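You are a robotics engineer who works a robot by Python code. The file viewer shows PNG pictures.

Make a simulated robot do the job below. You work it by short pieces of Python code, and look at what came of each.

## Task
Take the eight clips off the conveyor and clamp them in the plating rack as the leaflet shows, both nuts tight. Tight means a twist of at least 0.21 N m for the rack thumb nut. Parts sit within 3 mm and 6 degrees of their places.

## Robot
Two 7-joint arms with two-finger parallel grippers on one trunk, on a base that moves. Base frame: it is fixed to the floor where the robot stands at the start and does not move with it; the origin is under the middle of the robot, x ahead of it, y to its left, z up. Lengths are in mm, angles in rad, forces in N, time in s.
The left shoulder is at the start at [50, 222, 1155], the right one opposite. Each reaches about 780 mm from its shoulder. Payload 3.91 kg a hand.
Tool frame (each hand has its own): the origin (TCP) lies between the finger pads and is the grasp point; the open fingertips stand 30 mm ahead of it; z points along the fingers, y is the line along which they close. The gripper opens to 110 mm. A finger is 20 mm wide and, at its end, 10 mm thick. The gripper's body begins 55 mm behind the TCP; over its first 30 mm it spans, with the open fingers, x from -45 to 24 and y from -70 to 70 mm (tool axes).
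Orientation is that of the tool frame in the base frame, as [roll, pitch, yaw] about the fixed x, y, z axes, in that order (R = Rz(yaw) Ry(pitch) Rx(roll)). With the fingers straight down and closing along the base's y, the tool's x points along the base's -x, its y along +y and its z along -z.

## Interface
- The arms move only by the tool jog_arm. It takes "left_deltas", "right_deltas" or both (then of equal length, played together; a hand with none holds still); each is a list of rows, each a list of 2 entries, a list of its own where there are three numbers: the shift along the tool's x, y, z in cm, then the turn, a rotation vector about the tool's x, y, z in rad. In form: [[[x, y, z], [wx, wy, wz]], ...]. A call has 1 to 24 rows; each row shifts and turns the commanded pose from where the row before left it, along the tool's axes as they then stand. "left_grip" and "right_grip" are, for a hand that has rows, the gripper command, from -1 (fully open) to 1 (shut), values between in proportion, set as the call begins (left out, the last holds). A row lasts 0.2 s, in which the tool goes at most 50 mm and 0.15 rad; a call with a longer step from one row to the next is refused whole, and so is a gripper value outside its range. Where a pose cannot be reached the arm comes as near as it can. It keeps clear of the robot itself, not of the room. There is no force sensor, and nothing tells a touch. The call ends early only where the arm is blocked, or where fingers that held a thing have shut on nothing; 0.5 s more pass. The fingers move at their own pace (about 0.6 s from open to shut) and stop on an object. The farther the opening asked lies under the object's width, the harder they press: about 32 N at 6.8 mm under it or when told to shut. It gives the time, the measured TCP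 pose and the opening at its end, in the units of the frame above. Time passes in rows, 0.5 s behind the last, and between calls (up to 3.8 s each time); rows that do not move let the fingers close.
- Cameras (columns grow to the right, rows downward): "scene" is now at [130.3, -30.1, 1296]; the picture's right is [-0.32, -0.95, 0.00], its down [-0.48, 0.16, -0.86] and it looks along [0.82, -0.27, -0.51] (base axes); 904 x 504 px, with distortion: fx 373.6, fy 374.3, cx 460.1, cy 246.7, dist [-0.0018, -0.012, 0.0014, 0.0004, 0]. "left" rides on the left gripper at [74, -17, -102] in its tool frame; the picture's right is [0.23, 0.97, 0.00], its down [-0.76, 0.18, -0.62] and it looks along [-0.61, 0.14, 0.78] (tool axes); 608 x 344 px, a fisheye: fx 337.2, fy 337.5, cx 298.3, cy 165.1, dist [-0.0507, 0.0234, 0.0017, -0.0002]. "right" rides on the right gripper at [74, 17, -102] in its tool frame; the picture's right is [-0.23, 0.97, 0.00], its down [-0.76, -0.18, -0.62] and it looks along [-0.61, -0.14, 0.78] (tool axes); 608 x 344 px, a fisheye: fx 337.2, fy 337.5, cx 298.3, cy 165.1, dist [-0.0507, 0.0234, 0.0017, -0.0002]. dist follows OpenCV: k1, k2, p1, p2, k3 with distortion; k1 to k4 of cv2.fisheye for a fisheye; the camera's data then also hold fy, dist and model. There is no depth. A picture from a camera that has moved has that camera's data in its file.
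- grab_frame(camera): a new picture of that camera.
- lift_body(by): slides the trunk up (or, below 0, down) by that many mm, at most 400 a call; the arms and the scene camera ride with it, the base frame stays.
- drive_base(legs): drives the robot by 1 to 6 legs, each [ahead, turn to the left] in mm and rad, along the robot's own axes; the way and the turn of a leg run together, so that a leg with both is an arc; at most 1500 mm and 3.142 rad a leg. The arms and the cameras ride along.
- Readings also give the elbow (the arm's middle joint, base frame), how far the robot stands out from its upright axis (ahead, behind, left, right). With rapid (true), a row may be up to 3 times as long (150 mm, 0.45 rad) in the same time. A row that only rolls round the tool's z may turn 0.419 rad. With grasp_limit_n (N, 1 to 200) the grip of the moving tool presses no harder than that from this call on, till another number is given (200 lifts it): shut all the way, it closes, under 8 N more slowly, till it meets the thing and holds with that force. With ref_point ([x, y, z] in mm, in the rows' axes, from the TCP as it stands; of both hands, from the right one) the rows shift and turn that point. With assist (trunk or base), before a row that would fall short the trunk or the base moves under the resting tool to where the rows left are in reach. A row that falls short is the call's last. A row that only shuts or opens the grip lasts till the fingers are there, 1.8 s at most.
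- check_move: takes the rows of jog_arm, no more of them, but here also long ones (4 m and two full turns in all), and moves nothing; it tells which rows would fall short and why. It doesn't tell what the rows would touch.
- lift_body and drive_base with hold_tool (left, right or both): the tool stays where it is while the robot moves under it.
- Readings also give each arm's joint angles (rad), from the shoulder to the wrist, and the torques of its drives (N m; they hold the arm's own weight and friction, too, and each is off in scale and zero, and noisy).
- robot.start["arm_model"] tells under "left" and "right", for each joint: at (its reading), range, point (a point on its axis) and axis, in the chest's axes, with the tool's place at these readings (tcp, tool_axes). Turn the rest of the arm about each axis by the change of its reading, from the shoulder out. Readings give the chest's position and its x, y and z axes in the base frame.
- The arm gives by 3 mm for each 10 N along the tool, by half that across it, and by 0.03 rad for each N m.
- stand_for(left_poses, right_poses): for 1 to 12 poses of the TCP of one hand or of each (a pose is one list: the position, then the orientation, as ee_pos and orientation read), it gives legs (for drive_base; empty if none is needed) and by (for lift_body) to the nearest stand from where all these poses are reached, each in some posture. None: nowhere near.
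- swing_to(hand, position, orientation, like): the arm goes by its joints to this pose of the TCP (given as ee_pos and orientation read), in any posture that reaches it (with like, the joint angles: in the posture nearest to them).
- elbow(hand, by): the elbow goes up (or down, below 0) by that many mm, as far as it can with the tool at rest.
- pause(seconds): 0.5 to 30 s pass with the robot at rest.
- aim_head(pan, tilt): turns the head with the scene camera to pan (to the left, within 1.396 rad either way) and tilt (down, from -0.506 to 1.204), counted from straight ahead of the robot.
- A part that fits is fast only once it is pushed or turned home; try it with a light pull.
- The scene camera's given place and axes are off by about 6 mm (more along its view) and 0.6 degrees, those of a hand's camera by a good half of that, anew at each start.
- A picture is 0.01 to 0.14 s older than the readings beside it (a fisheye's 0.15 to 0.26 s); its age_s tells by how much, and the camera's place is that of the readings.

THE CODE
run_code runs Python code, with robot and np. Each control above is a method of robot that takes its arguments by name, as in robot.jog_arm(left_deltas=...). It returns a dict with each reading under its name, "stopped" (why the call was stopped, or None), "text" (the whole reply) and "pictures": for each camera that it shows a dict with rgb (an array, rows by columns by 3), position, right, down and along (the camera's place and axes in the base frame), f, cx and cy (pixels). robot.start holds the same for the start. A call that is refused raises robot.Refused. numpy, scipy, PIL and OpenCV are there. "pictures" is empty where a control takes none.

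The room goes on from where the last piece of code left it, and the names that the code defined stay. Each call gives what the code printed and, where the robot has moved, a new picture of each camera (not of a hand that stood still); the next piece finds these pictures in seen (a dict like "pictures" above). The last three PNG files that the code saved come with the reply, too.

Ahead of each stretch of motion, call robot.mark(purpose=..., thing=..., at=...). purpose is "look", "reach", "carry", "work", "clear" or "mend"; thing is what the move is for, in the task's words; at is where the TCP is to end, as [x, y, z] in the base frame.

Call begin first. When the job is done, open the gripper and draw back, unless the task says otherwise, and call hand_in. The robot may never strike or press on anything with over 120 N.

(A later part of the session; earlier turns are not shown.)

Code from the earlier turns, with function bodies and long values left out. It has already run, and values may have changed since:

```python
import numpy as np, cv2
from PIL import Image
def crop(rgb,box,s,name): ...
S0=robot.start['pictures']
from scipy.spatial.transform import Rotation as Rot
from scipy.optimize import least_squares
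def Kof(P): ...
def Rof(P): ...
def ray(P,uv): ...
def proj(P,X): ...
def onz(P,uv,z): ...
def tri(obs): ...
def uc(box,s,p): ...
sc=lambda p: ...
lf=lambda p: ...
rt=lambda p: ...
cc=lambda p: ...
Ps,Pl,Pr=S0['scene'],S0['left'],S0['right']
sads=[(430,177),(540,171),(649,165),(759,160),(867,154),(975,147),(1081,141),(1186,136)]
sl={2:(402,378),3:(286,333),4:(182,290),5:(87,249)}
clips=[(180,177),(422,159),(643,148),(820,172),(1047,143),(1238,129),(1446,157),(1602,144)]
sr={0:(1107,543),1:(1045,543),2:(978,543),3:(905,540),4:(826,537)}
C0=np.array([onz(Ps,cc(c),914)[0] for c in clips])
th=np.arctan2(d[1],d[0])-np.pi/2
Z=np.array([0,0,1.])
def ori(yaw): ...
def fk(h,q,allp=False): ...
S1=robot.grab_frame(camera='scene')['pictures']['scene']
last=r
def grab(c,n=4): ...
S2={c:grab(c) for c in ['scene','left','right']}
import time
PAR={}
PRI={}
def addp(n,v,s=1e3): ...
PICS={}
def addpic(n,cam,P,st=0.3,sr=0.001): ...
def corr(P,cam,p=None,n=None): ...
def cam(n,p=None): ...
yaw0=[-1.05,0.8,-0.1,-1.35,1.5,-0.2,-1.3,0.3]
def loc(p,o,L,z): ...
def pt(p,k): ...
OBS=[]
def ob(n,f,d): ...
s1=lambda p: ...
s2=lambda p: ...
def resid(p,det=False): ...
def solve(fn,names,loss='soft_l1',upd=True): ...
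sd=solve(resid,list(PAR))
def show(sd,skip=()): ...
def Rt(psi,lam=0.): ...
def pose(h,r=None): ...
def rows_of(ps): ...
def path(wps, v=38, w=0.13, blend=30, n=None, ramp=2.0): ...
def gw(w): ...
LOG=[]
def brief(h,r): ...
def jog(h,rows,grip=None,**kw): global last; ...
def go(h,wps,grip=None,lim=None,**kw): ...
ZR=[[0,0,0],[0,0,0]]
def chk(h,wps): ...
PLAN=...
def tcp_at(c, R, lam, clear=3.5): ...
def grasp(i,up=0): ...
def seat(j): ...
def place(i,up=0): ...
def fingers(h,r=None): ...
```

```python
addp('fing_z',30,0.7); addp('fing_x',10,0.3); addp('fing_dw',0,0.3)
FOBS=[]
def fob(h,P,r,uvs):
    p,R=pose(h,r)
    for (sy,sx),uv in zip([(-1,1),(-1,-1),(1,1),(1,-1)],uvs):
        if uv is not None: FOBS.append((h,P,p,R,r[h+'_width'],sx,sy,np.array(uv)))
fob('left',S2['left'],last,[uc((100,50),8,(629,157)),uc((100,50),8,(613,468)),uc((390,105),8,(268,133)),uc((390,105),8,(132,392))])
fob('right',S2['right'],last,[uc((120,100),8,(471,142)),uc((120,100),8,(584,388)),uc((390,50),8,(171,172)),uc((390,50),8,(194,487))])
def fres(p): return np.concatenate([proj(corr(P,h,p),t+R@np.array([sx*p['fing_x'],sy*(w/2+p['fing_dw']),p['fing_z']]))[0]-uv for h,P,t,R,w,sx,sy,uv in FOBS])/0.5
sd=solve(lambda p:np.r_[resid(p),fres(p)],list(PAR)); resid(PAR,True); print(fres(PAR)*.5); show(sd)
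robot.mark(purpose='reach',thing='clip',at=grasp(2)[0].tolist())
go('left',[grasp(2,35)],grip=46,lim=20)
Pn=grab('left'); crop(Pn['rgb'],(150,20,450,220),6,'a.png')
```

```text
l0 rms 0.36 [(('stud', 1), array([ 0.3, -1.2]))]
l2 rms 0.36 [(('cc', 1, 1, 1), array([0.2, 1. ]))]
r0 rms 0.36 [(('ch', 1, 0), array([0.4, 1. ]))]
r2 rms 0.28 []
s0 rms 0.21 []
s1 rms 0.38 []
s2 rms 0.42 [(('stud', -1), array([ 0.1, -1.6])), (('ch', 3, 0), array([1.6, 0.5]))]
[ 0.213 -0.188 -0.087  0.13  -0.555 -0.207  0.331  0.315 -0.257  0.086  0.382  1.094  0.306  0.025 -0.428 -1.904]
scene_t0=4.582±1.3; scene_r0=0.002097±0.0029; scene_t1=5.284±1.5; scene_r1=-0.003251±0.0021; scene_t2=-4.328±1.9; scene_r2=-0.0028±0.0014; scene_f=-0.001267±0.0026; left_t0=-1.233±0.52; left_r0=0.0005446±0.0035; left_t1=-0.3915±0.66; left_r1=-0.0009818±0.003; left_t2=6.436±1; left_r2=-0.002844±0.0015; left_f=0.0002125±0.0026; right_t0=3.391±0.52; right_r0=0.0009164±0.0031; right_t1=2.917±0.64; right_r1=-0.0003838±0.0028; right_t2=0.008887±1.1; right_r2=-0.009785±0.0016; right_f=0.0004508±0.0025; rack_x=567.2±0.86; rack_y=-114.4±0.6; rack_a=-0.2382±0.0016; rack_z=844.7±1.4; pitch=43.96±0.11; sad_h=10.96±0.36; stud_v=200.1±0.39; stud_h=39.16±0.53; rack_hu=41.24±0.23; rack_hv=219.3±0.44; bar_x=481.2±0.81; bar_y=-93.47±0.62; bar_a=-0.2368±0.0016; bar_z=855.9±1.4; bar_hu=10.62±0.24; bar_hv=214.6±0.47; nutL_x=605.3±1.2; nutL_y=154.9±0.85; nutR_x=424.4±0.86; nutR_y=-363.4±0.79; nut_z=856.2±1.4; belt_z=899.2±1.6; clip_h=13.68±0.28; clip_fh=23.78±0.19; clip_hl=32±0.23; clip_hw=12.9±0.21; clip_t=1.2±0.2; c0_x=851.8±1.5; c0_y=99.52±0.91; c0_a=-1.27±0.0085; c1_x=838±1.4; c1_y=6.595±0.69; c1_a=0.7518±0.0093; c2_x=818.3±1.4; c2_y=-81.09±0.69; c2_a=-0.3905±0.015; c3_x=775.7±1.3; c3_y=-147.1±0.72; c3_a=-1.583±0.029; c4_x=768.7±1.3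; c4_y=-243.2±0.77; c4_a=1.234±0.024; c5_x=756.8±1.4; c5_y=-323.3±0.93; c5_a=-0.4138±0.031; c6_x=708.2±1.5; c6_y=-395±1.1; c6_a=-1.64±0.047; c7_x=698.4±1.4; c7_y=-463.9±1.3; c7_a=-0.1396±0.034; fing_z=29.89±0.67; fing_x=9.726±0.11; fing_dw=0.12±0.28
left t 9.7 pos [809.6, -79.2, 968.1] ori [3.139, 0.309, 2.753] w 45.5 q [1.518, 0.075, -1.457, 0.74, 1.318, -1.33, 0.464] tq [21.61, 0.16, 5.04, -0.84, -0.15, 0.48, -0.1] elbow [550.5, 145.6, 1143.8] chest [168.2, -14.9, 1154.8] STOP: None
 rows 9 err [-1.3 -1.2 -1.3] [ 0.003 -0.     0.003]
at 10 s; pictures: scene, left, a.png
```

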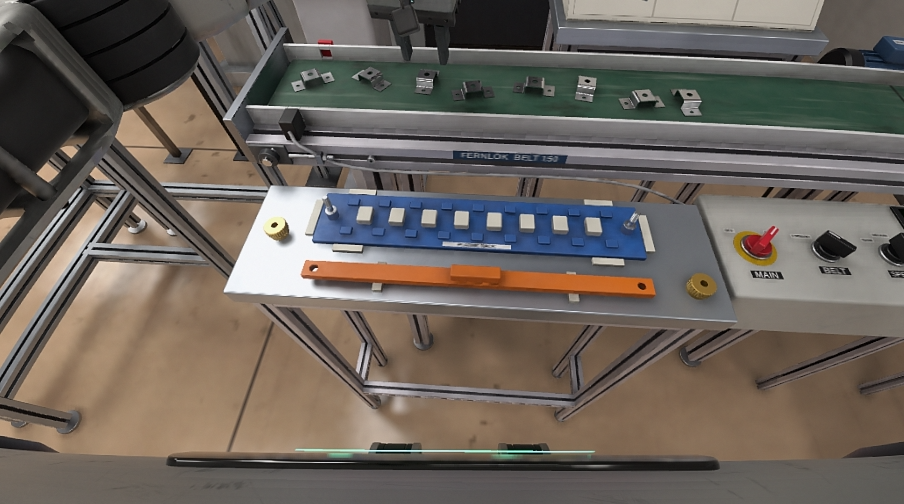

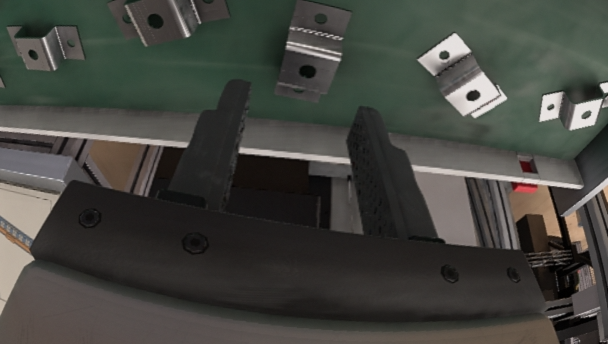

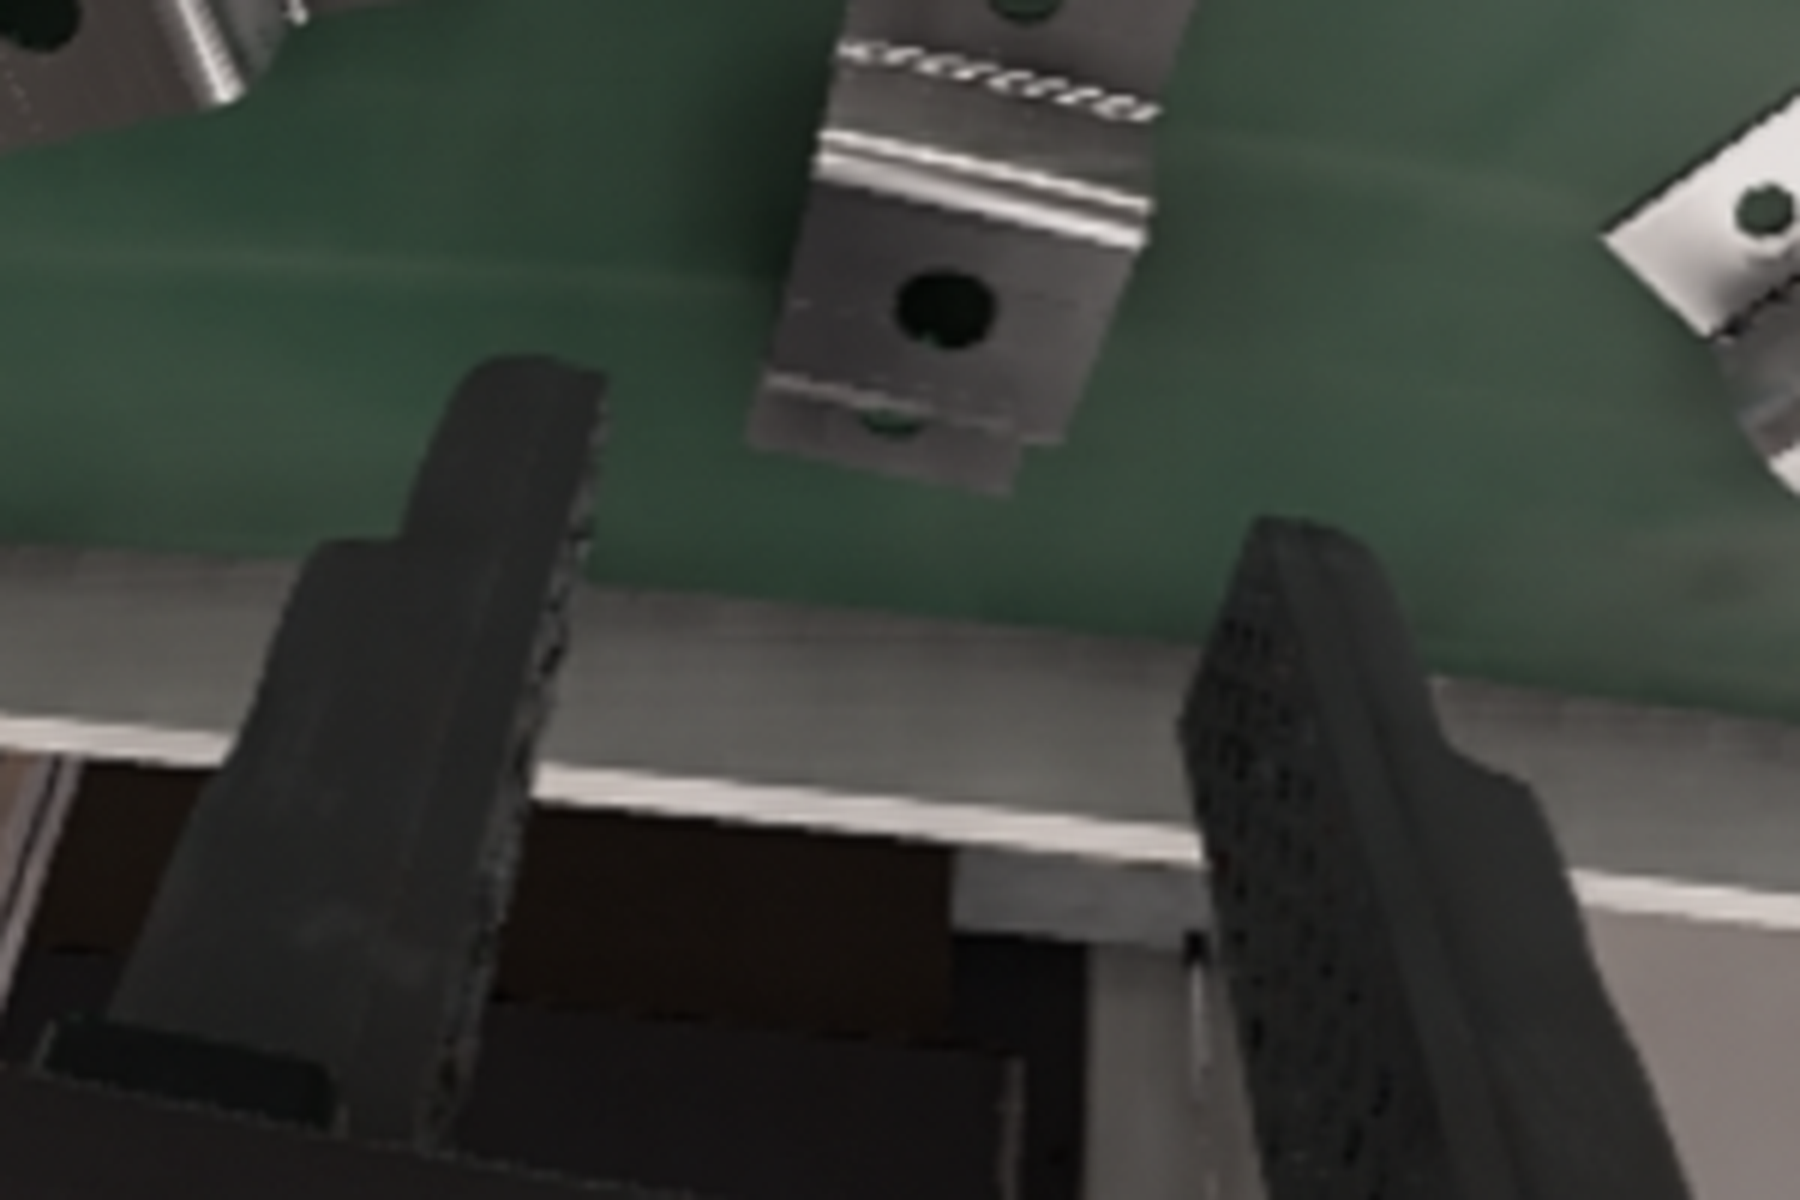

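```python
addp('clip_cw',15,2); addp('clip_r0',4,1); addp('clip_r1',2.7,1)
for n_ in ['clip_r0','clip_r1']: 
    v=PAR.pop(n_); PRI.pop(n_)
addp('clip_ra',4,1); addp('clip_rb',2.7,1)
def seg(a,b,n):
    a=np.array(a,float);b=np.array(b,float); t=(np.arange(n)+.5)/n*0.9+0.05
    return np.c_[a+(b-a)*t[:,None],np.tile((b-a)/np.linalg.norm(b-a),(n,1))]
def circ(c,r,n):
    t=np.arange(n)/n*2*np.pi; return np.c_[c[0]+r*np.cos(t),c[1]+r*np.sin(t),np.full(n,c[2]),-np.sin(t),np.cos(t),np.zeros(n)]
import functools
@functools.lru_cache(64)
def clip_geo(hl,hw,h,t,cw,fh,ra,rb):
    E=[]
    for sy in (-1,1):
        for z in (h,h-t): E.append(seg([-cw+3,sy*hw,z],[cw-3,sy*hw,z],8))
        for sx in (-1,1):
            for z in (0,t): E.append(seg([sx*(cw+2),sy*hw,z],[sx*hl,sy*hw,z],6))
            for x in (cw,cw-t): E.append(seg([sx*x,sy*hw,3.5],[sx*x,sy*hw,h-3.5],3))
    for sx in (-1,1):
        for z in (0,t): E.append(seg([sx*hl,-hw,z],[sx*hl,hw,z],10))
    E=np.concatenate(E); H=np.r_[circ([0,0,h-t/2],ra,12),circ([fh,0,t/2],rb,8),circ([-fh,0,t/2],rb,8)]
    B=[([-cw,-hw,h-t],[cw,hw,h]),([cw-t,-hw,0],[cw,hw,h]),([-cw,-hw,0],[t-cw,hw,h]),([cw-t,-hw,0],[hl,hw,t]),([-hl,-hw,0],[t-cw,hw,t])]
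    return np.r_[E,H],np.r_[np.zeros(len(E)),np.full(len(H),2)],np.array(B,float)
def geo_clip(p): return clip_geo(*[p['clip_'+k] for k in 'hl hw h t cw fh ra rb'.split()])
def Rz(a): c,s=np.cos(a),np.sin(a); return np.array([[c,-s,0],[s,c,0],[0,0,1.]])
OBJ={}
for i in range(8): OBJ[f'c{i}']=(geo_clip,(lambda p,i=i:(np.array([p[f'c{i}_x'],p[f'c{i}_y'],p['belt_z']]),Rz(p[f'c{i}_a']))))
def hit(o,D,B,t,R):
    o=(o-t)@R; D=D@R; D=np.where(np.abs(D)<1e-9,1e-9,D)
    a=(B[None,:,0]-o)/D[:,None]; b=(B[None,:,1]-o)/D[:,None]
    tn=np.minimum(a,b).max(-1); tf=np.maximum(a,b).min(-1)
    return np.where((tn<tf)&(tf>0),tn,np.inf).min(1)
def handboxes(w):
    w=w/2; return np.array([([-11,w-1,-60],[11,w+11,31.5]),([-11,-w-11,-60],[11,1-w,31.5]),([-11,w,-60],[11,w+17,12]),([-11,-w-17,-60],[11,-w,12]),([-47,-75,-85],[26,75,-53])],float)
INFO={}; EO={}
from scipy.ndimage import map_coordinates,gaussian_filter
def shot(n,c,objs,st=0.3,sr=0.001):
    P=grab(c); addpic(n,c,P,st,sr); INFO[n]=dict(objs=list(objs),hands={h:(pose(h),last[h+'_width']) for h in ('left','right')}); return P
def world(o,p,idx=None):
    E=OBJ[o][0](p)[0]; t,R=OBJ[o][1](p); E=E if idx is None else E[idx]; return E[:,:3]@R.T+t,E[:,3:]@R.T
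def visible(n,o):
    C=cam(n); X,T=world(o,PAR); kind=OBJ[o][0](PAR)[1]; uv=proj(C,X); tt=proj(C,X+T*0.2)-uv; L=np.linalg.norm(tt,axis=1,keepdims=True); nn=np.c_[-tt[:,1],tt[:,0]]/L
    Hh,Ww=C['rgb'].shape[:2]; ok=(uv[:,0]>4)&(uv[:,0]<Ww-5)&(uv[:,1]>3)&(uv[:,1]<Hh-4)&((X-C['position'])@C['along']>10)
    D=X-C['position']; dist=np.linalg.norm(D,axis=1); D/=dist[:,None]
    for o2 in INFO[n]['objs']:
        ok&=hit(C['position'],D,OBJ[o2][0](PAR)[2],*OBJ[o2][1](PAR))>dist-np.where(kind==2,2.5,0.05)
    for h,((t,R),w) in INFO[n]['hands'].items(): ok&=hit(C['position'],D,handboxes(w),t,R)>dist
    if not ok.any(): return np.where(ok)[0],uv[ok],nn[ok]
    B=OBJ[o][0](PAR)[2]; a,b=[np.isfinite(hit(C['position'],ray(C,uv+s*0.15*nn),B,*OBJ[o][1](PAR))) for s in (-1,1)]
    ok&=(kind>0)|(a!=b)
    return np.where(ok)[0],uv[ok],nn[ok]
FEAT={}
def feat(n):
    if n not in FEAT:
        P=PICS[n][1]; I=np.log(P.get('img',P['rgb']).astype(np.float32)+12); m=I.mean(-1,keepdims=True)
        FEAT[n]=gaussian_filter(np.concatenate([m*0.45,(I-m)*2.0],-1),(0.5,0.5,0))
    return FEAT[n]
def match(n,objs=None,rad=4,thr=0.03):
    F=feat(n)
    for o in objs or INFO[n]['objs']:
        idx,uv,nn=visible(n,o); EO.pop((n,o),None)
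        if len(idx)<3: continue
        s=np.arange(-rad-1,rad+1.01,0.25); tt=np.c_[nn[:,1],-nn[:,0]]; pr=0
        for k in (-1.2,0,1.2):
            q=uv[:,None]+nn[:,None]*s[None,:,None]+k*tt[:,None]
            pr=pr+np.stack([map_coordinates(F[...,c],[q[...,1],q[...,0]],order=1,mode='nearest') for c in range(F.shape[-1])],-1)/3
        g=np.linalg.norm(pr[:,6:]-pr[:,:-6],axis=-1)/1.5; ss=s[3:-3]; j=(g*np.exp(-0.5*(ss/rad/1.1)**2)).argmax(1)
        jj=np.clip(j[:,None]+np.arange(-4,5),0,len(ss)-1); gg=np.take_along_axis(g,jj,1); gm=gg.max(1); ww=np.maximum(gg-0.6*gm[:,None],0)+1e-12; d=(ww*ss[jj]).sum(1)/ww.sum(1)
        ok=(gm>thr)&(np.abs(d)<rad-0.3)
        if ok.sum()>2: EO[(n,o)]=(idx[ok],(uv+nn*d[:,None])[ok],nn[ok])
def eres(p,keys=None,det=False):
    keys=[k for k in (keys or EO) if k in EO]; cams={n:cam(n,p) for n in set(k[0] for k in keys)}; out=[]
    for k in keys:
        idx,uv,nn=EO[k]; e=((proj(cams[k[0]],world(k[1],p,idx)[0])-uv)*nn).sum(1); out.append(e/0.8)
    if det: print([(k,len(e),round(float(np.median(np.abs(e))*.8),2)) for k,e in zip(keys,out)])
    return np.concatenate(out)
def overlay(n,box=None,s=None,name='a.png',extra=None):
    C=cam(n); box=box or (0,0,C['rgb'].shape[1],min(C['rgb'].shape[0],220)); s=s or 1800/(box[2]-box[0])
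    im=np.array(Image.fromarray(C['rgb']).crop(box).resize((int((box[2]-box[0])*s),int((box[3]-box[1])*s)),Image.LANCZOS))
    f=lambda q:tuple(int(round(x)) for x in ((q-np.array(box[:2])+.5)*s-.5))
    for o in INFO[n]['objs']:
        for q in visible(n,o)[1]: cv2.circle(im,f(q),2,(255,0,0),-1)
    if extra is not None:
        for q in proj(C,extra): cv2.circle(im,f(q),3,(255,255,0),-1)
    Image.fromarray(im).save(name)
belt=[f'c{i}' for i in range(8)]
shot('l3','left',belt); overlay('l3',(0,0,608,160),extra=fingers('left'))
fob('left',PICS['l3'][1],last,[uc((150,20),6,(610,373)),None,uc((150,20),6,(1257,514)),uc((150,20),6,(1176,724))])
for n in ['l2','s2','r2']: INFO[n]=dict(objs=list(belt),hands={h:(FOBS[k][2:4],110) for h,k in (('left',0),('right',4))})
t0=time.time()
for rad in (6,3):
    match('l3',rad=rad); match('l2',rad=2.5); match('s2',[c for c in belt if c!='c1'],rad=2)
    sd=solve(lambda p:np.r_[resid(p),fres(p),eres(p)],list(PAR))
resid(PAR,True); eres(PAR,det=True); print(fres(PAR)*.5); show(sd); print(time.time()-t0)
overlay('l3',(0,0,608,160),name='b.png',extra=fingers('left')); overlay('l3',(230,0,530,130),name='c.png',extra=fingers('left'))
```

```text
l0 rms 0.38 [(('stud', 1), array([ 0.3, -1.2]))]
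l2 rms 0.42 [(('cc', 2, -1, -1), array([-1.2, -0.5]))]
r0 rms 0.37 [(('ch', 1, 0), array([0.4, 1.1]))]
r2 rms 0.29 []
s0 rms 0.22 []
s1 rms 0.48 [(('ch', 7, 0), array([-1.1, -0.2])), (('ch', 6, 0), array([ 1.3, -0.3]))]
s2 rms 0.43 [(('stud', -1), array([ 0.1, -1.7])), (('ch', 3, 0), array([1.5, 0.8]))]
[(('l3', 'c0'), 62, 0.21), (('l3', 'c1'), 93, 0.14), (('l3', 'c2'), 94, 0.14), (('l3', 'c3'), 48, 0.22), (('l3', 'c4'), 76, 0.14), (('l2', 'c0'), 54, 0.23), (('l2', 'c1'), 37, 0.17), (('l2', 'c2'), 47, 0.14), (('l2', 'c4'), 71, 0.2), (('l2', 'c5'), 17, 0.21), (('s2', 'c0'), 102, 0.16), (('s2', 'c2'), 82, 0.14), (('s2', 'c3'), 102, 0.18), (('s2', 'c4'), 94, 0.17), (('s2', 'c5'), 81, 0.1), (('s2', 'c6'), 82, 0.13), (('s2', 'c7'), 69, 0.12)]
[-0.069  0.183 -0.381  0.151 -0.764  0.313  0.202  0.464 -0.18   0.174  0.33   0.907  0.337  0.062 -0.359 -2.15   1.126 -0.407 -0.054 -1.121  0.02  -0.092]
scene_t0=5.372±1.1; scene_r0=0.001635±0.0024; scene_t1=5.59±1.3; scene_r1=-0.004557±0.0016; scene_t2=-4.208±1.7; scene_r2=-0.001796±0.0013; scene_f=-0.001546±0.0026; left_t0=-1.502±0.23; left_r0=-0.00106±0.0019; left_t1=-0.7311±0.53; left_r1=0.001308±0.0014; left_t2=5.962±0.81; left_r2=-0.003246±0.0011; left_f=0.0002744±0.0015; right_t0=3.746±0.48; right_r0=0.002301±0.0027; right_t1=3.195±0.62; right_r1=-0.002454±0.0026; right_t2=-0.3481±0.9; right_r2=-0.01015±0.0015; right_f=-0.0001873±0.0024; rack_x=567±0.61; rack_y=-114.4±0.41; rack_a=-0.2392±0.0014; rack_z=844.1±1; pitch=43.99±0.095; sad_h=10.94±0.35; stud_v=200.2±0.35; stud_h=39.22±0.52; rack_hu=41.24±0.22; rack_hv=219.6±0.37; bar_x=480.9±0.64; bar_y=-93.4±0.47; bar_a=-0.2375±0.0014; bar_z=855.4±1.1; bar_hu=10.64±0.24; bar_hv=214.7±0.44; nutL_x=605.5±1; nutL_y=155.2±0.58; nutR_x=423.9±0.71; nutR_y=-363.3±0.69; nut_z=855.6±1.1; belt_z=899.1±0.9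; clip_h=12.8±0.13; clip_fh=24.15±0.1; clip_hl=32.16±0.08; clip_hw=13.2±0.045; clip_t=0.4128±0.11; c0_x=852.8±0.75; c0_y=99.86±0.43; c0_a=-1.278±0.0051; c1_x=838.6±0.69; c1_y=6.782±0.34; c1_a=0.7525±0.0035; c2_x=818.9±0.66; c2_y=-81.42±0.32; c2_a=-0.3821±0.003; c3_x=775.4±0.62; c3_y=-147.2±0.36; c3_a=-1.59±0.0054; c4_x=769±0.66; c4_y=-243.7±0.47; c4_a=1.21±0.0049; c5_x=756.6±0.75; c5_y=-323.9±0.58; c5_a=-0.4435±0.0082; c6_x=707.9±0.76; c6_y=-395.9±0.71; c6_a=-1.638±0.013; c7_x=697.8±0.81; c7_y=-463.6±0.86; c7_a=-0.1432±0.012; fing_z=29.99±0.64; fing_x=9.675±0.095; fing_dw=0.3559±0.2; clip_cw=14.89±0.16; clip_ra=3.836±0.066; clip_rb=2.741±0.076
5.091625452041626
at 10 s; pictures: a.png, b.png, c.png
```

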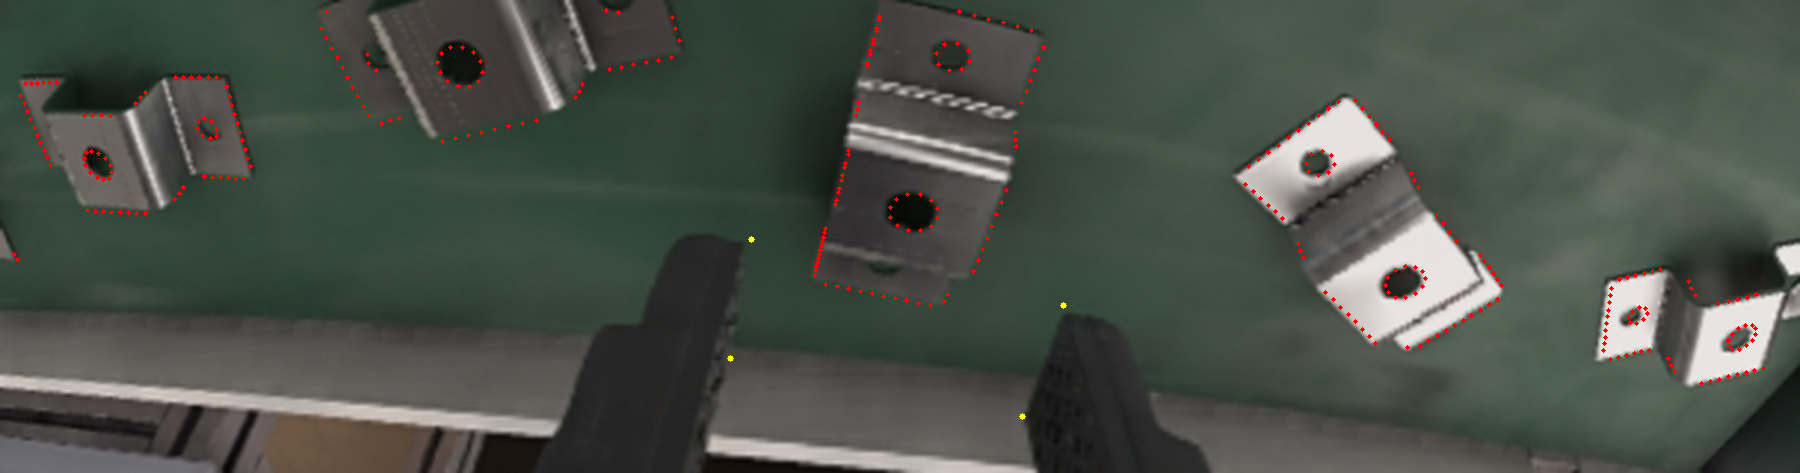

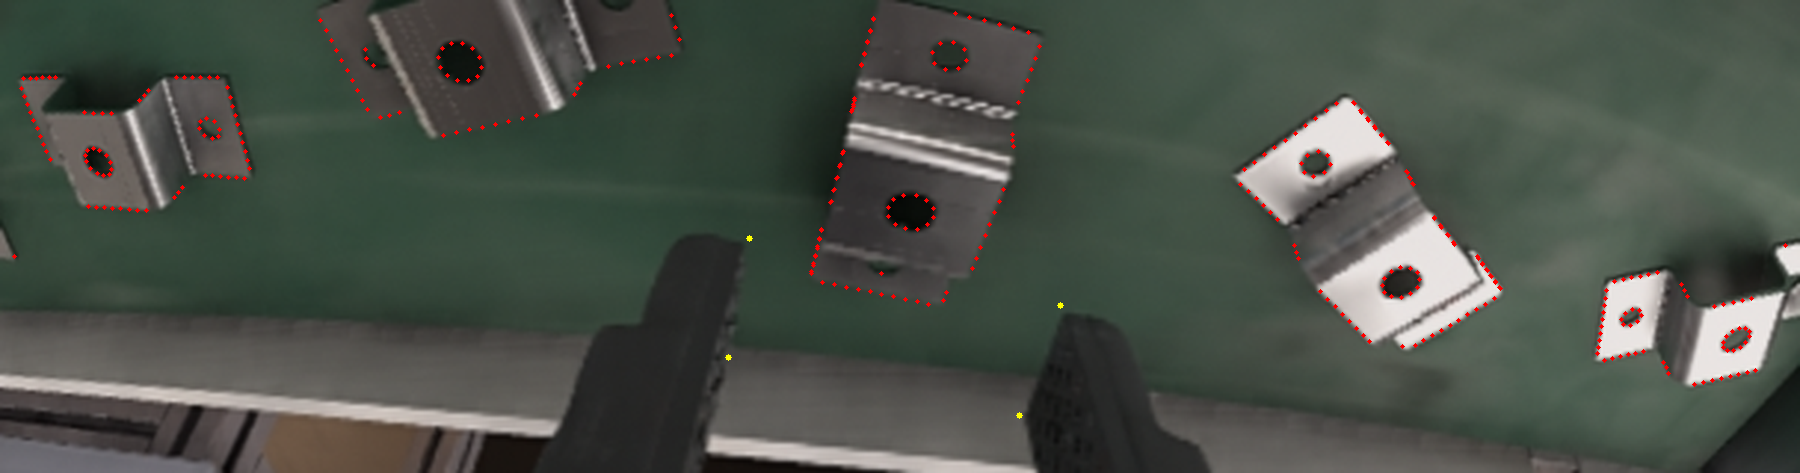

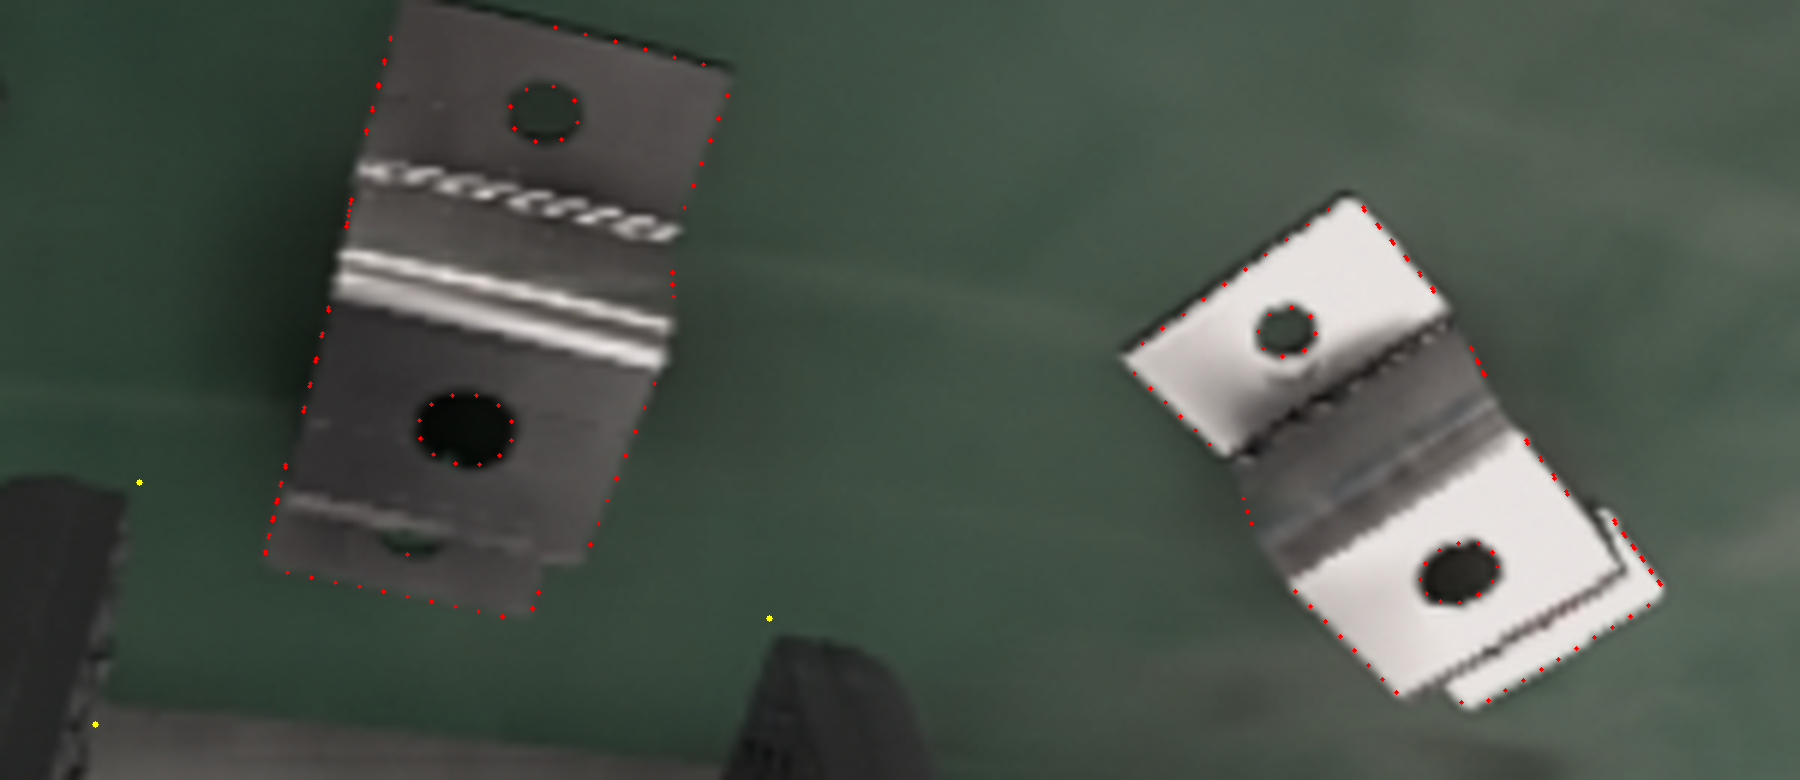

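```python
def grasp(i,up=0):
    h,o,lam,_,_=PLAN[i]; R=Rt(PAR[f'c{i}_a']+o,lam); return tcp_at(loc(PAR,f'c{i}',[0,0,0],PAR['belt_z']),R,lam,2.8)+Z*up,R
go('left',[grasp(2)],v=18)
jog('left',[ZR],grip=0,grasp_limit_n=20)
shot('l4','left',belt); overlay('l4',(180,40,480,200),extra=fingers('left'))
```

```text
left t 10.7 pos [814.0, -76.8, 933.2] ori [3.141, 0.308, 2.753] w 45.5 q [1.459, 0.066, -1.464, 0.707, 1.288, -1.272, 0.45] tq [20.71, -0.15, 5.29, -0.44, -0.18, 0.65, -0.09] elbow [550.1, 138.4, 1125.5] chest [168.2, -15.0, 1154.8] STOP: None
 rows 4 err [ 2.4  1.7 -0.3] [ 0.001  0.002 -0.006]
left t 11.9 pos [813.2, -76.9, 933.1] ori [3.14, 0.309, 2.758] w 25.0 q [1.459, 0.07, -1.464, 0.717, 1.285, -1.274, 0.461] tq [20.52, 0.64, 5.51, -0.41, -0.12, 0.62, -0.09] elbow [550.2, 141.6, 1123.5] chest [168.2, -14.9, 1154.7] STOP: None
at 12 s; pictures: scene, left, a.png
```

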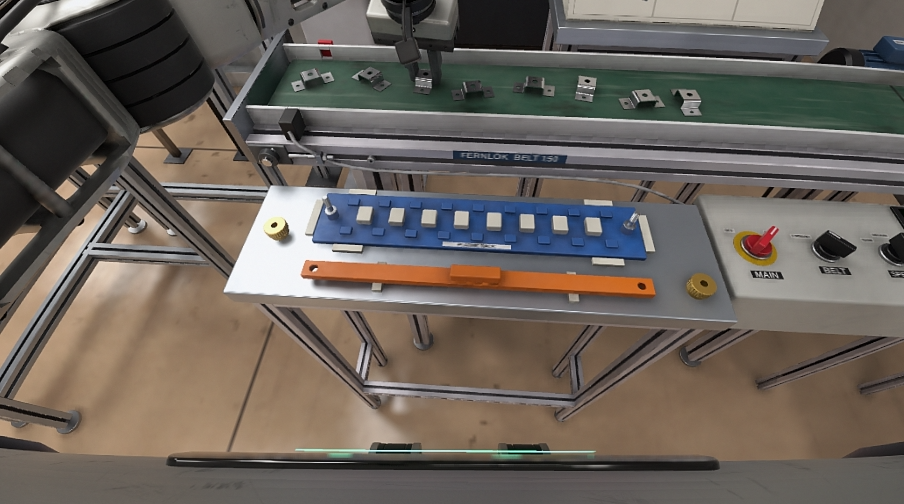

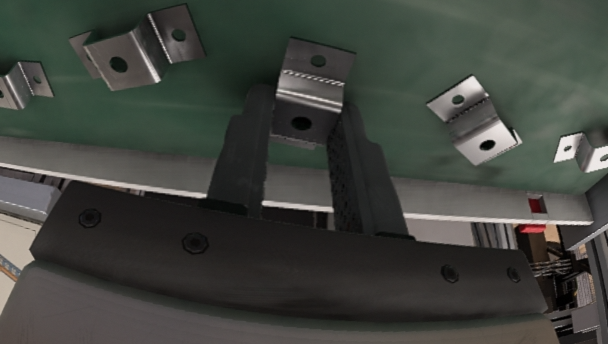

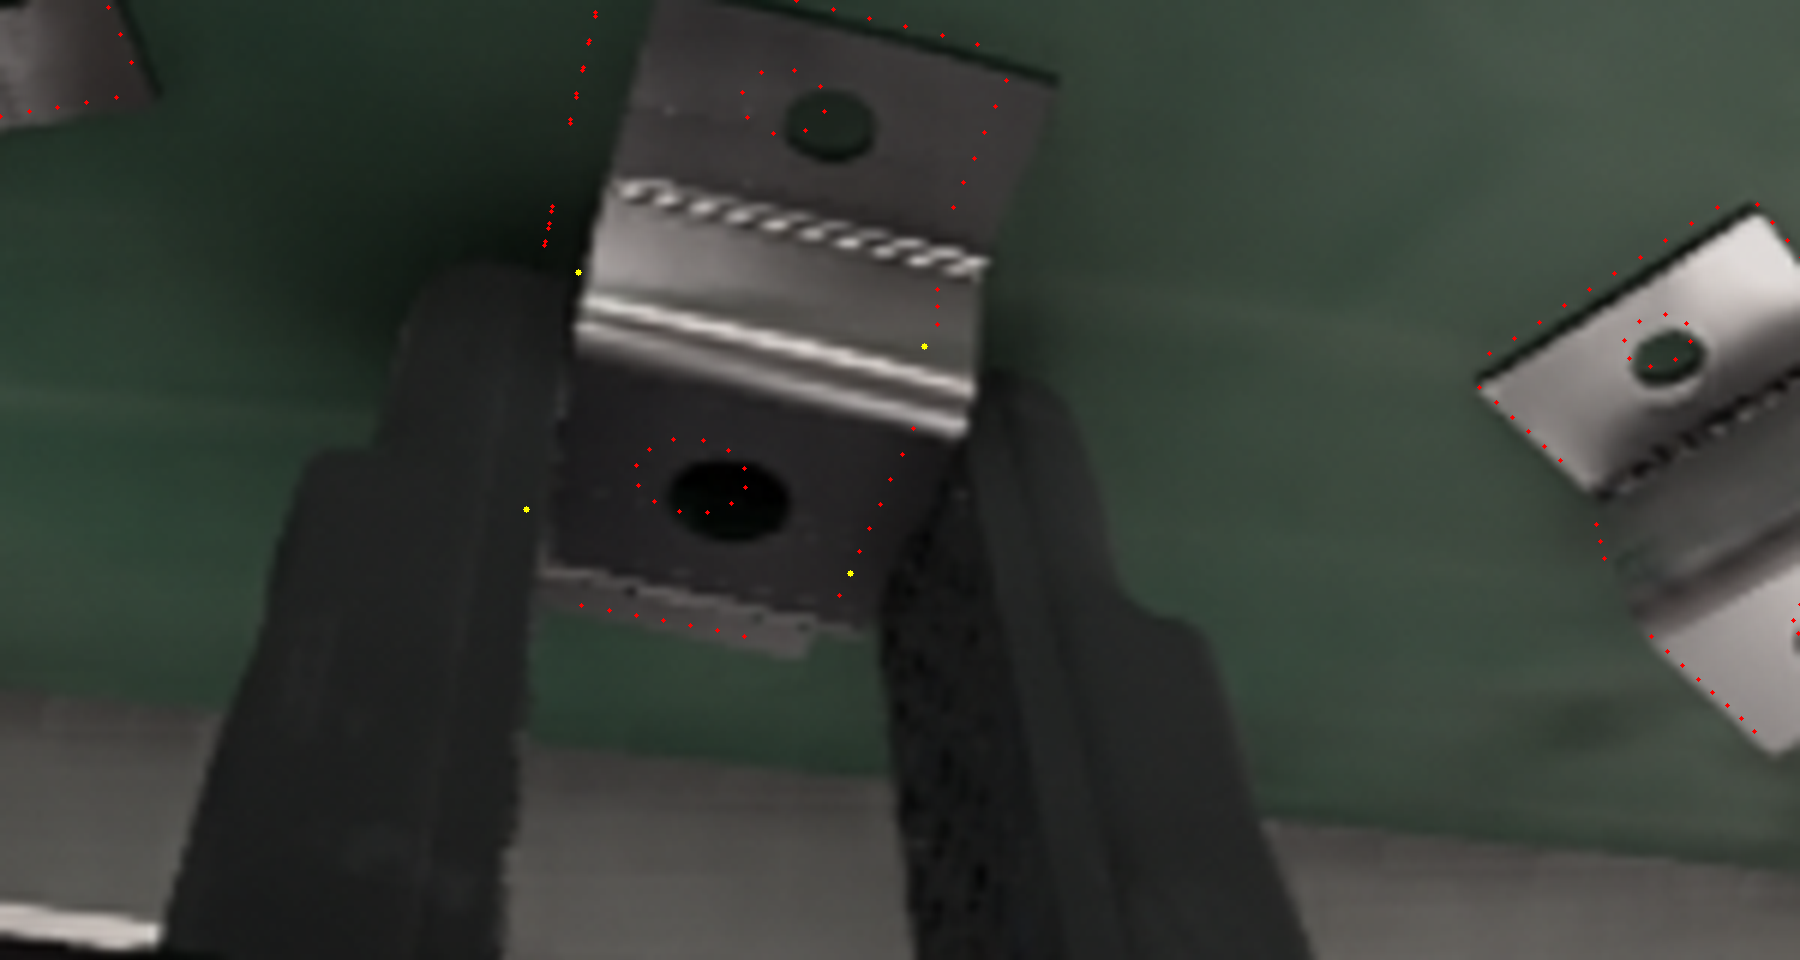

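```python
for n in ['l0','r0','l2','r2','l3','l4']:
    for k in range(3):
        PRI[f'{n}_t{k}']=(0,1.0 if n[1]!='0' else 1.8); PRI[f'{n}_r{k}']=(0,0.003)
def toolpose(n,p=None):
    # true tool pose, as the picture n has it
    p=p or PAR; h=PICS[n][0]; (t,R),w=INFO[n]['hands'][h]; A=corr(PICS[n][1],h,p); B=cam(n,p); D=Rof(B)@Rof(A).T
    return B['position']+D@(t-A['position']),D@R
def hold(name,n,geo,t0,R0,st=3,sr=(0.01,0.01,0.03)):
    # thing held in the hand; its pose in the tool frame is t0,R0 plus fitted offsets
    for k in range(3): addp(f'{name}_t{k}',0,np.broadcast_to(st,3)[k]); addp(f'{name}_r{k}',0,sr[k])
    HELD[name]=(t0,R0)
    def f(p):
        t,R=toolpose(n,p); a,B=inhand(name,p); return t+R@a,R@B
    OBJ[name]=(geo,f); INFO[n]['objs'].append(name)
HELD={}
def inhand(name,p=None):
    p=p or PAR; t0,R0=HELD[name]
    return t0+R0@np.array([p[f'{name}_t{k}'] for k in range(3)]),R0@cv2.Rodrigues(np.array([p[f'{name}_r{k}'] for k in range(3)]))[0]
def pn(*pre): return [k for k in PAR if k.split('_')[0] in pre]
def fit(n,objs,free,rads=(8,4,2.5)):
    for rad in rads:
        match(n,objs,rad); keys=[(n,o) for o in objs]; sd=solve(lambda p:eres(p,keys),pn(*free),loss='cauchy' if rad<5 else 'soft')
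    eres(PAR,keys,True); print({k:round(PAR[k],4 if k[-2] in 'r_' and k[-1] not in 'xyz' else 2) for k in sd})
def tooldev(n):
    t,R=toolpose(n); (t0,R0),_=INFO[n]['hands'][PICS[n][0]]; print(n,'tip dev',(t+30*R[:,2]-t0-30*R0[:,2]).round(2),'rot dev',Rot.from_matrix(R@R0.T).as_rotvec().round(4))
belt.remove('c2'); INFO['l4']['objs'].remove('c2')
fit('l4',['c0','c1','c3','c4'],['l4']); tooldev('l4')
t,R=toolpose('l4'); tc,Rc=OBJ['c2'][1](PAR); a=R.T@(tc-t); print(a); a[1]=0
hold('h2','l4',geo_clip,a,R.T@Rc); fit('l4',['h2'],['h2'])
print(OBJ['h2'][1](PAR),tc,inhand('h2'))
def allfit():
    t0=time.time(); sd=solve(lambda p:np.r_[resid(p),fres(p),eres(p)],list(PAR)); show(sd); print(time.time()-t0)
allfit(); tooldev('l3'); tooldev('l4'); tooldev('l2')
overlay('l4',(0,0,608,200),extra=fingers('left'))
def fkw(h,r):
    p,R=fk(h,r[h+'_joint angles']); A=np.array(r['chest axes']).T; return np.array(r['chest position'])+A@p,A@R
for r in LOG: p,R=fkw('left',r); p0,R0=pose('left',r); print((p0-p).round(1),Rot.from_matrix(R0@R.T).as_rotvec())
```

```text
[(('l4', 'c0'), 48, 0.12), (('l4', 'c1'), 61, 0.17), (('l4', 'c3'), 77, 0.25), (('l4', 'c4'), 41, 0.11)]
{'l4_t0': np.float64(-1.36), 'l4_r0': np.float64(-0.0005), 'l4_t1': np.float64(-1.22), 'l4_r1': np.float64(0.0019), 'l4_t2': np.float64(-0.58), 'l4_r2': np.float64(-0.0019)}
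l4 tip dev [-1.3  -0.97 -0.55] rot dev [-0.001 -0.     0.003]
[ 2.75  -0.735 34.234]
[(('l4', 'h2'), 65, 0.28)]
{'h2_t0': np.float64(-0.47), 'h2_r0': np.float64(0.0034), 'h2_t1': np.float64(0.76), 'h2_r1': np.float64(0.0044), 'h2_t2': np.float64(0.66), 'h2_r2': np.float64(-0.0101)}
(array([818.996, -79.862, 899.754]), array([[ 0.924,  0.382,  0.003],
       [-0.382,  0.924, -0.005],
       [-0.004,  0.003,  1.   ]])) [818.873 -81.42  899.096] (array([ 2.994,  0.758, 33.467]), array([[-0.951, -0.012, -0.309],
       [-0.012,  1.   , -0.002],
       [ 0.309,  0.001, -0.951]]))
scene_t0=4.488±1.2; scene_r0=0.002365±0.0025; scene_t1=5.251±1.4; scene_r1=-0.003689±0.0017; scene_t2=-4.262±1.8; scene_r2=-0.002041±0.0015; scene_f=-0.001163±0.0026; left_t0=-1.489±0.31; left_r0=-0.002401±0.0024; left_t1=-0.893±0.54; left_r1=0.001285±0.0019; left_t2=5.942±0.84; left_r2=-0.003838±0.0014; left_f=-0.0007163±0.0017; right_t0=3.561±0.56; right_r0=0.001267±0.0032; right_t1=3.091±0.66; right_r1=-0.001224±0.003; right_t2=-0.5614±0.91; right_r2=-0.01048±0.0019; right_f=0.0001625±0.0025; rack_x=567.5±0.76; rack_y=-114.1±0.62; rack_a=-0.2391±0.0017; rack_z=844.7±1.1; pitch=43.97±0.12; sad_h=10.94±0.36; stud_v=200.1±0.46; stud_h=39.16±0.52; rack_hu=41.26±0.23; rack_hv=219.4±0.49; bar_x=481.4±0.8; bar_y=-93.1±0.67; bar_a=-0.2374±0.0018; bar_z=855.9±1.2; bar_hu=10.63±0.24; bar_hv=214.6±0.55; nutL_x=605.9±1.1; nutL_y=155.3±0.84; nutR_x=424.5±0.9; nutR_y=-362.9±0.93; nut_z=856.1±1.2; belt_z=899.8±1.1; clip_h=12.77±0.11; clip_fh=24.2±0.093; clip_hl=32.12±0.09; clip_hw=13.16±0.045; clip_t=0.3839±0.096; c0_x=852.7±1; c0_y=99.88±0.78; c0_a=-1.276±0.0049; c1_x=838.7±0.94; c1_y=7.038±0.66; c1_a=0.753±0.0032; c2_x=819.2±0.9; c2_y=-81.07±0.61; c2_a=-0.3811±0.0032; c3_x=775.8±0.85; c3_y=-146.8±0.62; c3_a=-1.589±0.0034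; c4_x=769.4±0.89; c4_y=-243.4±0.71; c4_a=1.21±0.0046; c5_x=757.1±0.98; c5_y=-323.5±0.83; c5_a=-0.4438±0.0083; c6_x=708.5±0.98; c6_y=-395.5±0.97; c6_a=-1.637±0.013; c7_x=698.5±1; c7_y=-463.3±1.1; c7_a=-0.1439±0.012; fing_z=29.95±0.65; fing_x=9.683±0.095; fing_dw=0.3852±0.2; clip_cw=14.94±0.13; clip_ra=3.885±0.05; clip_rb=2.782±0.053; h2_t0=-0.7314±0.68; h2_r0=0.003729±0.009; h2_t1=0.7073±0.22; h2_r1=0.003795±0.005; h2_t2=0.961±0.85; h2_r2=-0.009219±0.0075
2.9561564922332764
l3 tip dev [0.65 0.65 0.76] rot dev [-0.002 -0.001  0.002]
l4 tip dev [-0.75 -0.66 -0.1 ] rot dev [-0.001  0.001  0.003]
l2 tip dev [ 0.5  -0.16 -0.75] rot dev [ 0.     0.    -0.002]
[-1.2 -0.2  0.1] [ 0.001 -0.003  0.002]
[-0.  -0.6 -0.5] [-0.002  0.001 -0.001]
[-0.1 -0.9 -0.9] [-0.001  0.    -0.   ]
at 12 s; pictures: a.png
```

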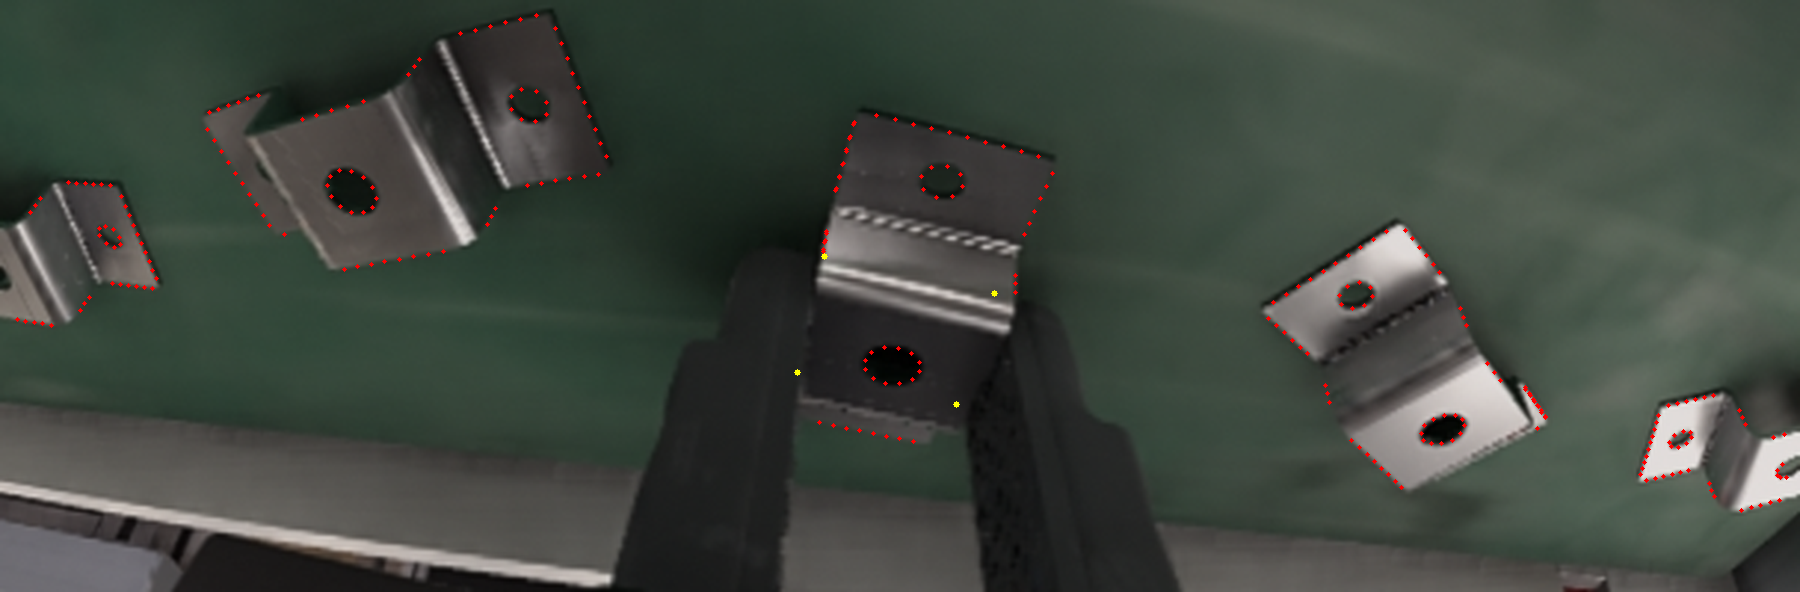

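```python
th=PAR['rack_a']; U=np.array([np.cos(th),np.sin(th),0]);V=np.array([-np.sin(th),np.cos(th),0]);W=np.array([U,V,Z])
def lin2(obs,ax=(0,2)):
    A=[];b=[]
    for C,uv in obs:
        d=(W@ray(C,uv)[0])[list(ax)]; o=(W@C['position'])[list(ax)]; n=np.array([-d[1],d[0]]); A.append(n); b.append(n@o)
    return np.linalg.lstsq(np.array(A),np.array(b),rcond=None)[0]
rail=lin2([(cam('s2'),s2((800,184))),(cam('l2'),uc((0,0),3,(760,390)))]); print('near rail',rail)
print('far rail',lin2([(cam('s2'),(400,47)),(cam('l4'),(450,206))]))
print('end plate',[W@onz(cam('s2'),s2((232,208)),z)[0] for z in (940,950,960)], 'sensor',W@tri([(cam('s2'),s2((413,196))),(cam('l2'),uc((0,0),3,(1098,418)))])[0])
CMD={'left':toolpose('l4'),'right':toolpose('r2')}; TRK=[]
def jog(h,rows,grip=None,**kw):
    global last
    a={h+'_deltas':rows}
    if grip is not None: a[h+'_grip']=gw(grip)
    r=robot.jog_arm(**a,**kw); last=r; LOG.append({k:v for k,v in r.items() if k!='pictures'}); brief(h,r)
    integ(h,rows)
    if r['stopped']: CMD[h]=pose(h); raise RuntimeError(r['text'])
    p,R=pose(h); print('   reading-cmd',(W@(p-CMD[h][0])).round(1),W@Rot.from_matrix(R@CMD[h][1].T).as_rotvec())
    return r
def integ(h,rows):
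    p,R=CMD[h]
    for d,w in rows: p=p+R@np.array(d)*10; R=R@Rot.from_rotvec(w).as_matrix()
    CMD[h]=(p,R)
def go(h,wps,grip=None,lim=None,frm=None,**kw):
    rows=rows_of(path([frm or pose(h)]+wps,**kw)); assert len(rows)<=24,len(rows)
    r=jog(h,rows,grip,**({'grasp_limit_n':lim} if lim else {}))
    p,R=pose(h); print('   rows',len(rows),'reading-target',(W@(p-wps[-1][0])).round(1),W@Rot.from_matrix(R@wps[-1][1].T).as_rotvec()); return r
def shot(n,c,objs,st=0.8,sr=0.0025):
    P=grab(c); addpic(n,c,P,st,sr); FEAT.pop(n,None); INFO[n]=dict(objs=list(objs),hands={h:(pose(h),last[h+'_width']) for h in ('left','right')},cmd=dict(CMD)); return P
def tooldev(n):
    h=PICS[n][0]; t,R=toolpose(n); 
    for lab,(t0,R0) in [('reading',INFO[n]['hands'][h][0])]+([('cmd',INFO[n]['cmd'][h])] if 'cmd' in INFO[n] else []):
        print(n,'true tip -',lab,(W@(t+30*R[:,2]-t0-30*R0[:,2])).round(2),'rot',W@Rot.from_matrix(R@R0.T).as_rotvec())
def put(name,j,up,psi_rel):
    # tool pose that has the held clip `up` over seat j
    a,B=inhand(name); best=None
    for k in (0,np.pi):
        R=Rz(PAR['rack_a']+k)@B.T; s=R[:,1]@Rt(PAR['rack_a']+psi_rel)[:,1]
        if best is None or s>best[0]: best=(s,R)
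    R=best[1]; return seat(j)+Z*(0.8+up)-R@a,R
def mixp(A,B,t,z=None,tr=None):
    p=A[0]+(B[0]-A[0])*t
    if z is not None: p[2]=z
    return p,A[1]@Rot.from_rotvec(Rot.from_matrix(A[1].T@B[1]).as_rotvec()*(t if tr is None else tr)).as_matrix()
assert rail[1]<945
A=toolpose('l4'); B=put('h2',2,24,0); ZC=rail[1]+34+30
robot.mark(purpose='carry',thing='clip',at=put('h2',2,0,0)[0].tolist())
go('left',[mixp(A,B,0.0,ZC),mixp(A,B,0.62,ZC),mixp(A,B,1,B[0][2]+25),B],frm=A,blend=22)
shot('l5','left',[]); overlay('l5',(0,0,608,220),extra=[pt(PAR,('sad',j)) for j in range(8)]); overlay('l5',(160,0,460,170),name='b.png')
```

```text
near rail [708.59  923.528]
far rail [-3741.186  3501.243]
end plate [array([657.445, 357.879, 940.   ]), array([645.315, 347.431, 950.   ]), array([633.186, 336.983, 960.   ])] sensor [688.365 292.749 924.847]
left t 14.5 pos [581.3, -47.5, 924.3] ori [-3.135, 0.314, 2.908] w 0.0 q [1.405, 0.45, -1.566, 1.983, 1.098, -1.534, 1.482] tq [15.46, -0.33, 7.5, -0.5, -0.38, 0.31, 0.0] elbow [545.2, 254.1, 1105.5] chest [169.0, -14.4, 1153.5] STOP: stopped in row 10 (left hand): the held thing left the tool; the commanded pose is now the measured one
Traceback (most recent call last):
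  File "code17", line 49, in <module>
    go('left',[mixp(A,B,0.0,ZC),mixp(A,B,0.62,ZC),mixp(A,B,1,B[0][2]+25),B],frm=A,blend=22)
    ~~^^^^^^^^^^^^^^^^^^^^^^^^^^^^^^^^^^^^^^^^^^^^^^^^^^^^^^^^^^^^^^^^^^^^^^^^^^^^^^^^^^^^^
  File "code17", line 27, in go
    r=jog(h,rows,grip,**({'grasp_limit_n':lim} if lim else {}))
  File "code17", line 18, in jog
    if r['stopped']: CMD[h]=pose(h); raise RuntimeError(r['text'])
                                     ^^^^^^^^^^^^^^^^^^^^^^^^^^^^^
RuntimeError: time_s: 14.5
left_ee_pos: [581.3, -47.5, 924.3]
left_orientation: [-3.135, 0.314, 2.908]
left_width: 0.0
left_joint angles: [1.405, 0.45, -1.566, 1.983, 1.098, -1.534, 1.482]
left_joint torques: [15.46, -0.33, 7.5, -0.5, -0.38, 0.31, 0.0]
left_elbow: [545.2, 254.1, 1105.5]
right_ee_pos: [346.1, -548.8, 1103.1]
right_orientation: [-3.14, 0.0, 2.961]
right_width: 110.2
right_joint angles: [0.63, 2.086, -0.515, 1.887, 2.014, -1.604, 0.04]
right_joint torques: [2.07, 8.25, 5.96, -2.38, -0.01, -0.14, 0.02]
right_elbow: [66.1, -491.0, 1275.4]
left joints allow a turn about the tool's z of: [4.538, -1.92]
trunk travel left (down, up): [-396.0, 87.0]
robot x, y, heading: [164.0, -11.9, -0.178]
stands out: [437.0, 293.0, 387.0, 563.0]
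chest position: [169.0, -14.4, 1153.5]
chest axes: [[0.9838, -0.179, -0.0001], [0.179, 0.9838, 0.0], [0.0001, 0.0, 1.0]]
head pan, tilt: [0.0, 1.0]
stopped in row 10 (left hand): the held thing left the tool; the commanded pose is now the measured one
at 15 s; pictures: scene, left
```

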